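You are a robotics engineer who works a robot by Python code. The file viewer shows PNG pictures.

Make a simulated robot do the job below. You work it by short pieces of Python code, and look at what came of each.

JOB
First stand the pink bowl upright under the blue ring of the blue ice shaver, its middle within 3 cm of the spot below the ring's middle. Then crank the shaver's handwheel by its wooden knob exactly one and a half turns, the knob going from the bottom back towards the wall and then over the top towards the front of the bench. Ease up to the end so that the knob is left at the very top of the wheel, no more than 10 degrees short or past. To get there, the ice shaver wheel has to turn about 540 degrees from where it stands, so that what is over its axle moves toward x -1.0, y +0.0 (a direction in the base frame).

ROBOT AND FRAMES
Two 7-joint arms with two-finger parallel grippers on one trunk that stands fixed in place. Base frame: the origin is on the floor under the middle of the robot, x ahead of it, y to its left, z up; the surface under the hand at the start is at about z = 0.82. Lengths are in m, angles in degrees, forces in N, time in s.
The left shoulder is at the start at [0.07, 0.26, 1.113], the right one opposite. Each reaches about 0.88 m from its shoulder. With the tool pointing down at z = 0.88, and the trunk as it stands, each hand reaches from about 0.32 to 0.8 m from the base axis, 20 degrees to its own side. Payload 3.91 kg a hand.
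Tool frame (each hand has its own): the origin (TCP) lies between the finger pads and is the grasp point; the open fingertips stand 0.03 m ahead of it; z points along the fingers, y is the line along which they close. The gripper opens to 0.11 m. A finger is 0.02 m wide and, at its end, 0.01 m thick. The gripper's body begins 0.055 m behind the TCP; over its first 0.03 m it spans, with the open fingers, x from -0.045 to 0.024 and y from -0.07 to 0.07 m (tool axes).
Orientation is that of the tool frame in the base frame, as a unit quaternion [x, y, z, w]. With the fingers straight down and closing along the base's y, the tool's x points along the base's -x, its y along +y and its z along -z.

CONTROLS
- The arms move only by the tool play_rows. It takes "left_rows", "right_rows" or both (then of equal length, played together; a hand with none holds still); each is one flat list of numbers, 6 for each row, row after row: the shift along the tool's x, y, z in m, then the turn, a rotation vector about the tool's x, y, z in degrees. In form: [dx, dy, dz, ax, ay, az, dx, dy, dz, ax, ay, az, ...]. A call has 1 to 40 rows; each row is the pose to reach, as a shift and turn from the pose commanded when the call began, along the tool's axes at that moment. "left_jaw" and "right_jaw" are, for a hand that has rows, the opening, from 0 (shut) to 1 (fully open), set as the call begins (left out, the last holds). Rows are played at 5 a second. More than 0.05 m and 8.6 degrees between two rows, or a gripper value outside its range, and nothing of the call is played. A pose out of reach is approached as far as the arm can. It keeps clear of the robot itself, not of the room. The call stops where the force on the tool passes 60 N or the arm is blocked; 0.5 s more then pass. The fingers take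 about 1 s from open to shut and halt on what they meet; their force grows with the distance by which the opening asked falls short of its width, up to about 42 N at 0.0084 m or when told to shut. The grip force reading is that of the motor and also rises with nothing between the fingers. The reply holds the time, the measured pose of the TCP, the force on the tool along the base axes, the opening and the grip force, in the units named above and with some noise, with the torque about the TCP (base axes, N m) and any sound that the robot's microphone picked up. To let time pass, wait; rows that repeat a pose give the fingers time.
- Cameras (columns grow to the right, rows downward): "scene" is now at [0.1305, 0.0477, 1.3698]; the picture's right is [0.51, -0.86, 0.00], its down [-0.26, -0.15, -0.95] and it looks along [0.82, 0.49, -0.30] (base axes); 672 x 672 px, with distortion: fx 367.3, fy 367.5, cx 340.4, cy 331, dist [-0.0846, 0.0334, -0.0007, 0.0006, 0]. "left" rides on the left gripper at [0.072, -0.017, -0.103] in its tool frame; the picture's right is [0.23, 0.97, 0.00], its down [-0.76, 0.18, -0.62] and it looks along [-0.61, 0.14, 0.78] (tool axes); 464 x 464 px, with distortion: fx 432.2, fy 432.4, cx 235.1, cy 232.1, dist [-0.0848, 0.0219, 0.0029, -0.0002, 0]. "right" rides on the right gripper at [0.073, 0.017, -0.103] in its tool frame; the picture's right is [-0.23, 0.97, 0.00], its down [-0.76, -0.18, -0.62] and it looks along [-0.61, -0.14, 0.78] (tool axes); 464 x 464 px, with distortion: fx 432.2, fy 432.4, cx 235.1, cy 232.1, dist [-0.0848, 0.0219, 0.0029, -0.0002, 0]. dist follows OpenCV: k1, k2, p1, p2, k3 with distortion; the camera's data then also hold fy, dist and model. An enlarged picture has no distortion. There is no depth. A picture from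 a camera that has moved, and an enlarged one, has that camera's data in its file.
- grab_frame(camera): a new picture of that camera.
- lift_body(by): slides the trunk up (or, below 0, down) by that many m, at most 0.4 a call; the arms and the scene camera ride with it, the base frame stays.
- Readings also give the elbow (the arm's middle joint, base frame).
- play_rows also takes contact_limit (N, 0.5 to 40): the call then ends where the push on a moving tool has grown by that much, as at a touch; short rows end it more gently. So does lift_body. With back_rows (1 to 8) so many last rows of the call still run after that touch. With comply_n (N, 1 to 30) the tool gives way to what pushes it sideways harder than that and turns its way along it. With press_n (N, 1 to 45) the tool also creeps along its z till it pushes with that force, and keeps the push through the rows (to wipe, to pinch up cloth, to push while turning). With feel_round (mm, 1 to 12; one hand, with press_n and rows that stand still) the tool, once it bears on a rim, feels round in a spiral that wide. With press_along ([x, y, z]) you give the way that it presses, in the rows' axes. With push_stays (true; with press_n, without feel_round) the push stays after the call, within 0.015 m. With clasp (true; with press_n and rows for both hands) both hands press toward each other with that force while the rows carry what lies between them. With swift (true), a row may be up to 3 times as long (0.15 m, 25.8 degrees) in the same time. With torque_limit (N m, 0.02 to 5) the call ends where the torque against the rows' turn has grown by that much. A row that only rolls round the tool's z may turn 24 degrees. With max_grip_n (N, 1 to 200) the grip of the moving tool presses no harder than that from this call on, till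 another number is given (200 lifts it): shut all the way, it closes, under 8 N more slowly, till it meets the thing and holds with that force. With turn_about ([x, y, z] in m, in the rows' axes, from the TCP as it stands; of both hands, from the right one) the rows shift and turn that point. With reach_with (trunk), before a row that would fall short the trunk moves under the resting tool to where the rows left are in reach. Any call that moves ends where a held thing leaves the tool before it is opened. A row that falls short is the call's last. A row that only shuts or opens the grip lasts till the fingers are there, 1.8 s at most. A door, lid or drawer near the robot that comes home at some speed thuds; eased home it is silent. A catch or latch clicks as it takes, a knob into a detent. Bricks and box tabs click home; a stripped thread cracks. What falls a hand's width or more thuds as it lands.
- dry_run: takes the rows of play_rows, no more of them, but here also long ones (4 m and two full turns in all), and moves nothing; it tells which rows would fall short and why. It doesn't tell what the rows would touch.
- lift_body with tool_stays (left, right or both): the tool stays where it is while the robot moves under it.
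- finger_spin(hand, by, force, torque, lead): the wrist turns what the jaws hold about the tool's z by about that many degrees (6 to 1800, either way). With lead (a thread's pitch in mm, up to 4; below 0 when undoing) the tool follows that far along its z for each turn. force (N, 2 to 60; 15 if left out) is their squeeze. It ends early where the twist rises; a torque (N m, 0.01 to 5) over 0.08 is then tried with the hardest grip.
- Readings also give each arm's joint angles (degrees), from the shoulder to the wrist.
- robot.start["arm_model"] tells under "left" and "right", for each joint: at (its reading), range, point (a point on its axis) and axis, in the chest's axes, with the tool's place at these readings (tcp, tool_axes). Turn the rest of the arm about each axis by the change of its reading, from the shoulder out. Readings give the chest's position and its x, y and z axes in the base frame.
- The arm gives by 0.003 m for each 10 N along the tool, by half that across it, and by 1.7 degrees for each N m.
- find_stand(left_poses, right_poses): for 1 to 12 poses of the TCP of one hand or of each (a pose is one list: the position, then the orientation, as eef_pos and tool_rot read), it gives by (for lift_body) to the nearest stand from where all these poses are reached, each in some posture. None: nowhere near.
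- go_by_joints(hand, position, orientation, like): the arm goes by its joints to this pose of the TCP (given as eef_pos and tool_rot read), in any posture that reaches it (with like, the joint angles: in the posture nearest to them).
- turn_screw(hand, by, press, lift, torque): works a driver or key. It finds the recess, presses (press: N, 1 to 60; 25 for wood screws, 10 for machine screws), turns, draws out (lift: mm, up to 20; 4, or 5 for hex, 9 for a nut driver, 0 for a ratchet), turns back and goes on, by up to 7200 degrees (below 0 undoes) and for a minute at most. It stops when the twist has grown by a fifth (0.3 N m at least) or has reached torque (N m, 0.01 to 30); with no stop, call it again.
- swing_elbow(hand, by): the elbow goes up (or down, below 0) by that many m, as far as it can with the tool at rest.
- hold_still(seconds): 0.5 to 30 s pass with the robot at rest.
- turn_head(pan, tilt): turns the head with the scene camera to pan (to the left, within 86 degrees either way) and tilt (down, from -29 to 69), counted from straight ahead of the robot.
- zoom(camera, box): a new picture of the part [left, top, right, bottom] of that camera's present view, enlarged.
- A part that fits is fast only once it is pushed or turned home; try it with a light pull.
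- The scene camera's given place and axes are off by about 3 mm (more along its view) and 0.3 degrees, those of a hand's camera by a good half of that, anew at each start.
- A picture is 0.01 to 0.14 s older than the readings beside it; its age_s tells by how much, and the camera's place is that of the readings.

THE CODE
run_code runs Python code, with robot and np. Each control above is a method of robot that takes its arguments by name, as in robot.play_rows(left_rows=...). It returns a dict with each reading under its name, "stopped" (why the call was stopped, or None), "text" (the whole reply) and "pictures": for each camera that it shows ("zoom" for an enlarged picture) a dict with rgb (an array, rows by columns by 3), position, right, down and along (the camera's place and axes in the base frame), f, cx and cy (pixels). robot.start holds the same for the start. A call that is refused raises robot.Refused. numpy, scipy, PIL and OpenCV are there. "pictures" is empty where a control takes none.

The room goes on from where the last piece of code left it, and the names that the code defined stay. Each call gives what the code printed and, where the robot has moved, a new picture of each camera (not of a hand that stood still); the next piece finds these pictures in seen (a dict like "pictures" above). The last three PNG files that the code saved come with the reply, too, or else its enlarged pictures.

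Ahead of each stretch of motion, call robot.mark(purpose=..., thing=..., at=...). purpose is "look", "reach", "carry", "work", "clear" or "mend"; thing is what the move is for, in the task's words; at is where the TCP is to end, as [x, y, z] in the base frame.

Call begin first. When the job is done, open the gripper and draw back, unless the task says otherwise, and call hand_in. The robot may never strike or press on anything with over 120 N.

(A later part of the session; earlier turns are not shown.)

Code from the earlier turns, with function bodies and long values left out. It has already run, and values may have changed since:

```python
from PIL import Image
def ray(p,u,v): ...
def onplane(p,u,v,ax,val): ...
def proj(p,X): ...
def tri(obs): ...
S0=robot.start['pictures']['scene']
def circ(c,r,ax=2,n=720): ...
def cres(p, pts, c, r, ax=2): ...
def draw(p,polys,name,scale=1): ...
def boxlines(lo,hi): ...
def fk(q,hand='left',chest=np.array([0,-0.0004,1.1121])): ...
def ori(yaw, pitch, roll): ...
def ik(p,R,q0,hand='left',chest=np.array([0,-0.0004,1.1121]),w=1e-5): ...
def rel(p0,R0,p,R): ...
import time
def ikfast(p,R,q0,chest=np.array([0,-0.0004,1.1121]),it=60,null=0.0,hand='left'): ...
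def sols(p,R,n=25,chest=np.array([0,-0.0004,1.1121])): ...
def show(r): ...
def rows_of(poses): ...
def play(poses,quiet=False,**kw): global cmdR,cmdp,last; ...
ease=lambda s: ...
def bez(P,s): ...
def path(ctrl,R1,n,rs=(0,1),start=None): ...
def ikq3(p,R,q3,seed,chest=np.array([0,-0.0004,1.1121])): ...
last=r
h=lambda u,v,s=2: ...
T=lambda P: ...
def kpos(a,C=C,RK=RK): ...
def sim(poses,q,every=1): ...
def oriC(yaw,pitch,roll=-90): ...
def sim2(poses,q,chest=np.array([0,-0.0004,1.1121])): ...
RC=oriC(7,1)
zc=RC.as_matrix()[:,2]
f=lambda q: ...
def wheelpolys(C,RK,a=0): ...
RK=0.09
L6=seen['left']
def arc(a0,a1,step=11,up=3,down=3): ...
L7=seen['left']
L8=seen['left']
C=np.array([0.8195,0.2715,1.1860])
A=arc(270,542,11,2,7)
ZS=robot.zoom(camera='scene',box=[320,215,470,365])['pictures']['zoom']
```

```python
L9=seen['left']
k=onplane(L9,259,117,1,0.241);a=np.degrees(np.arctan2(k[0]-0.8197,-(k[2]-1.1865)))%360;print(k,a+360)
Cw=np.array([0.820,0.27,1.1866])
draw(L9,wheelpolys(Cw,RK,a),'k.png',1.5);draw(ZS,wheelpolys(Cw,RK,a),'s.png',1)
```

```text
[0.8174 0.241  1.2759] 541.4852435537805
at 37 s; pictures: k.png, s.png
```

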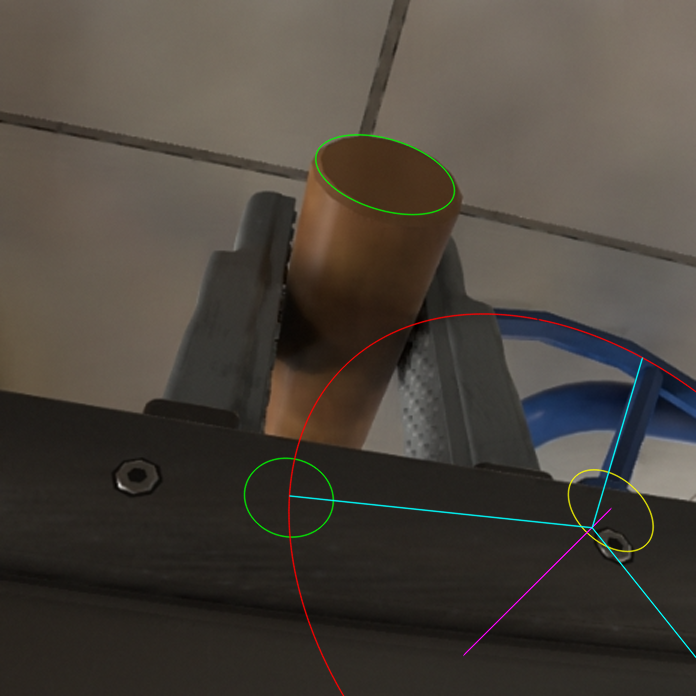

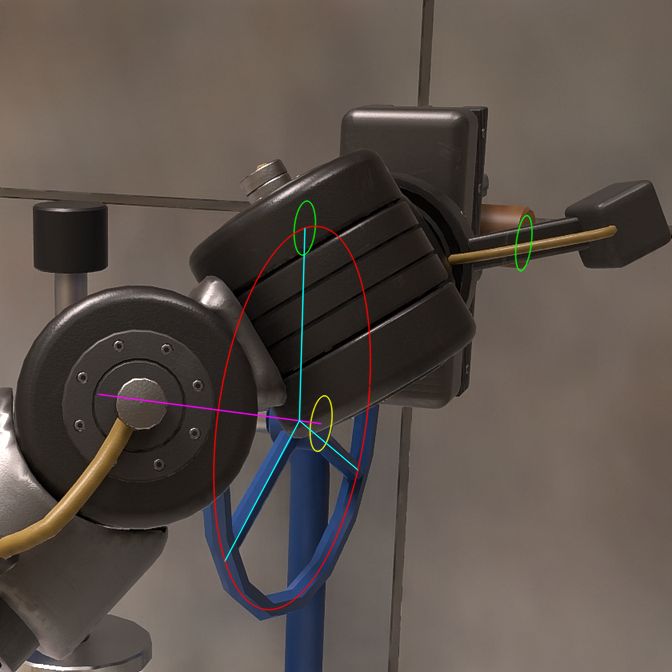

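```python
END=np.array([0.65,0.26,1.16])
here=np.array([0.8195,0.2715,1.2755])
PR=path([here-0.11*zc,[0.66,0.255,1.26],END],RC,14,start=(here,RC))
for p,_ in PR: print(p)
d=robot.dry_run(left_rows=rows_of([(here,RC)]+PR));print(d['text'])
Q,E,EL=sim2(PR,np.array(last['left_joint angles']));print(np.round(Q[-1]),EL[-1],E.max())
if 'every row is in reach' in d['text'] and EL[:,2].min()>0.94:
    robot.mark(purpose='clear',thing='wooden knob of the handwheel',at=[float(a) for a in END])
    r=play([(here,RC)],left_jaw=1.0)
    if r['left_width']>0.07:
        r=play(PR)
```

```text
[0.8148 0.2709 1.2756]
[0.8019 0.2694 1.2756]
[0.7833 0.2672 1.2753]
[0.7614 0.2647 1.2739]
[0.7386 0.2623 1.2707]
[0.7168 0.2603 1.2649]
[0.6976 0.2588 1.256 ]
[0.6817 0.258  1.2436]
[0.6695 0.2577 1.228 ]
[0.6608 0.258  1.2102]
[0.6553 0.2586 1.1921]
[0.652  0.2592 1.1759]
[0.6505 0.2598 1.1643]
[0.65 0.26 1.16]
every row is in reach
[ 59.  31. -28. 121. -36. -83. 165.] [0.3685 0.4428 0.9657 0.4425 0.3094 1.1432] 6.787245669313881e-05
t 39.3 stopped None
  left_eef_pos [0.8194, 0.2712, 1.2763]
  left_tool_rot [0.533, -0.472, 0.465, -0.527]
  left_ft_force [-0.2, -0.2, 1.0]
  left_wrist_torque [0.02, -0.01, 0.01]
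  left_width 0.1096
  left_finger_force 0.0
  left_joint angles [83.3, 22.9, -39.9, 74.4, -15.9, -58.7, 146.2]
  left_elbow [0.4278, 0.3884, 1.0962]
  chest position [0.0003, 0.0003, 1.1128]
["left joints allow a turn about the tool's z of: [360.0, -140.0]"]
  err [-0.0001 -0.0003  0.0008] [ 0.0121 -0.2533  0.049 ]
t 42.4 stopped None
  left_eef_pos [0.6496, 0.2603, 1.161]
  left_tool_rot [0.533, -0.471, 0.465, -0.527]
  left_ft_force [0.9, 0.2, 0.0]
  left_wrist_torque [-0.02, 0.01, 0.0]
  left_width 0.1096
  left_finger_force 0.0
  left_joint angles [59.4, 33.0, -31.9, 121.2, -23.9, -82.8, 157.4]
  left_elbow [0.3648, 0.452, 0.9702]
  chest position [0.0001, 0.0003, 1.1127]
["left joints allow a turn about the tool's z of: [360.0, -90.0]"]
  err [-0.0004  0.0003  0.001 ] [-0.041  -0.3137  0.1101]
at 42 s; pictures: scene, left
```

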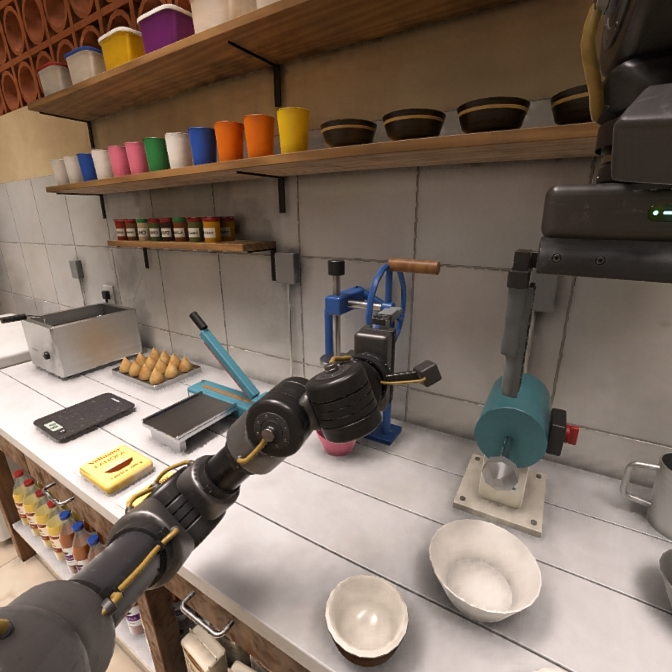

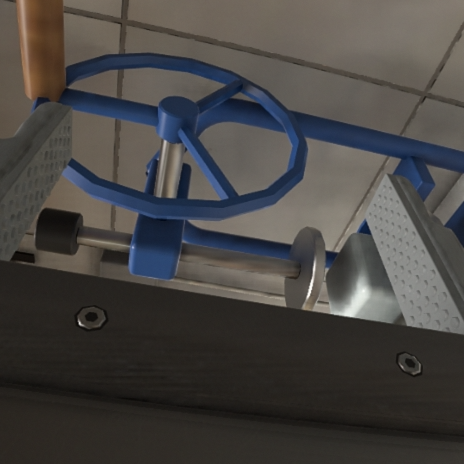

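```python
time.sleep(2)
ZE=robot.zoom(camera='left',box=[10,0,320,310])['pictures']['zoom']
SE=robot.grab_frame(camera='scene')['pictures']['scene']
ZSE=robot.zoom(camera='scene',box=[265,245,485,465])['pictures']['zoom']
yw=0.342
polys=wheelpolys(Cw,RK,180)+[(np.array([[Cw[0],yw,Cw[2]],kpos(b,np.array([Cw[0],yw,Cw[2]]),RK)]),(255,128,0)) for b in (170,190)]
draw(ZE,polys,'k.png',2)
draw(ZSE,wheelpolys(Cw,RK,180)[:2]+[(circ([0.798,0.449,0.823],0.036),(0,255,0))],'s.png',1)
Image.fromarray(((S0['rgb'].astype(int)+SE['rgb'])//2).astype(np.uint8)).save('blend.png')
```

```text
at 42 s; pictures: k.png, s.png, blend.png
```

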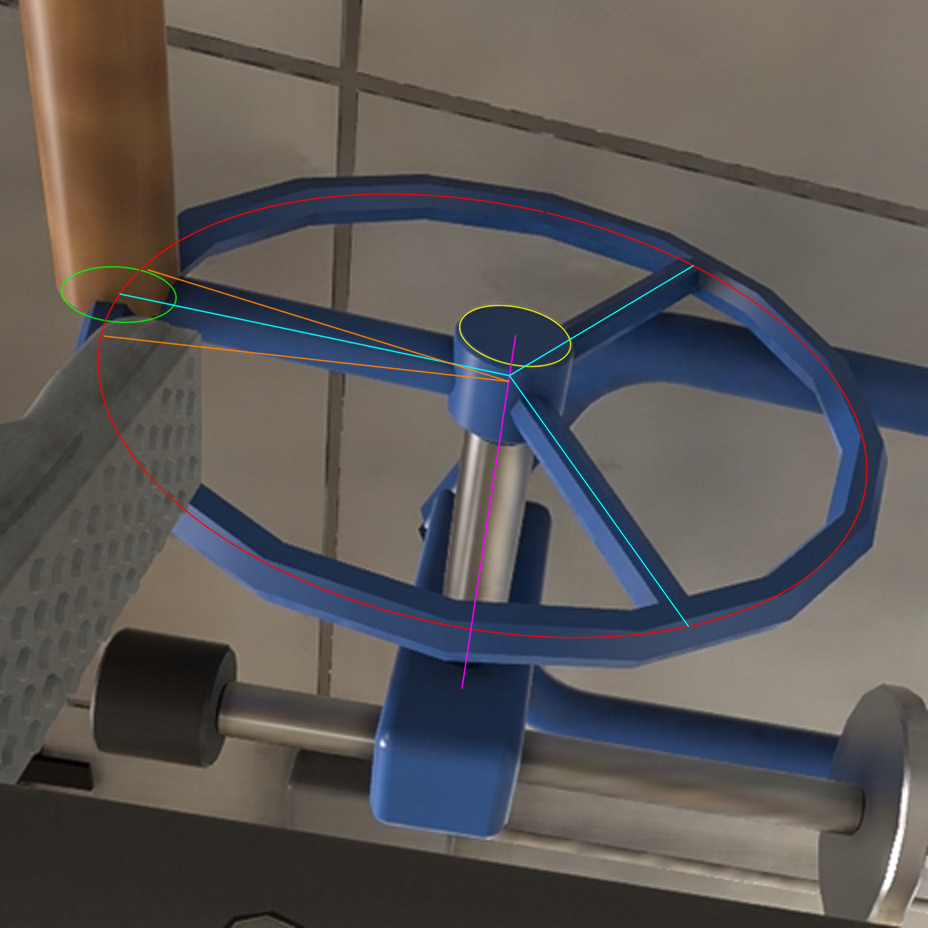

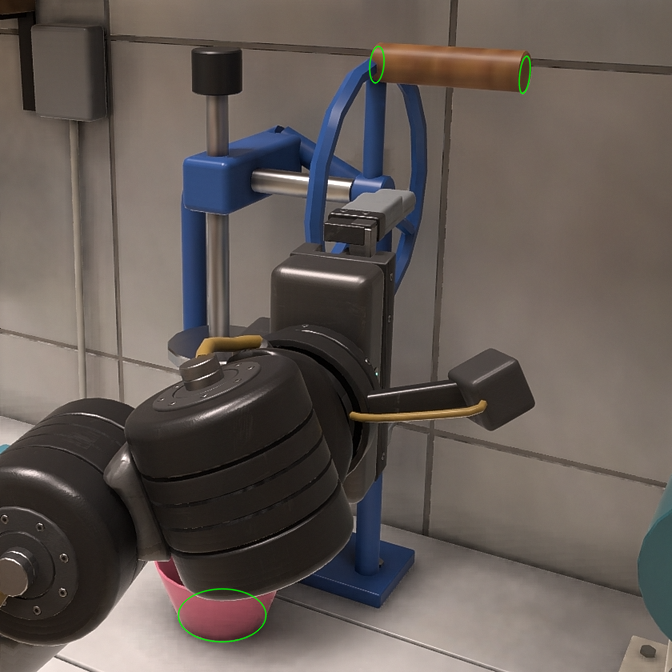

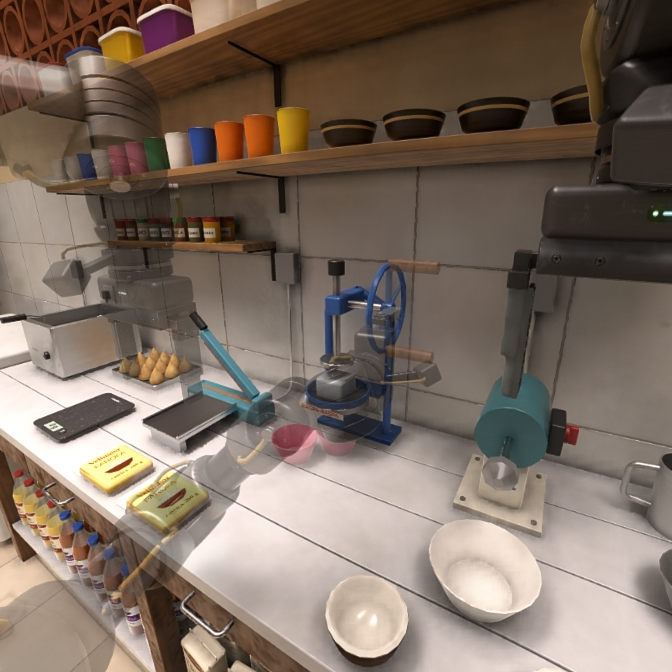

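Request:
hand_in()

```text
Handed in.
```

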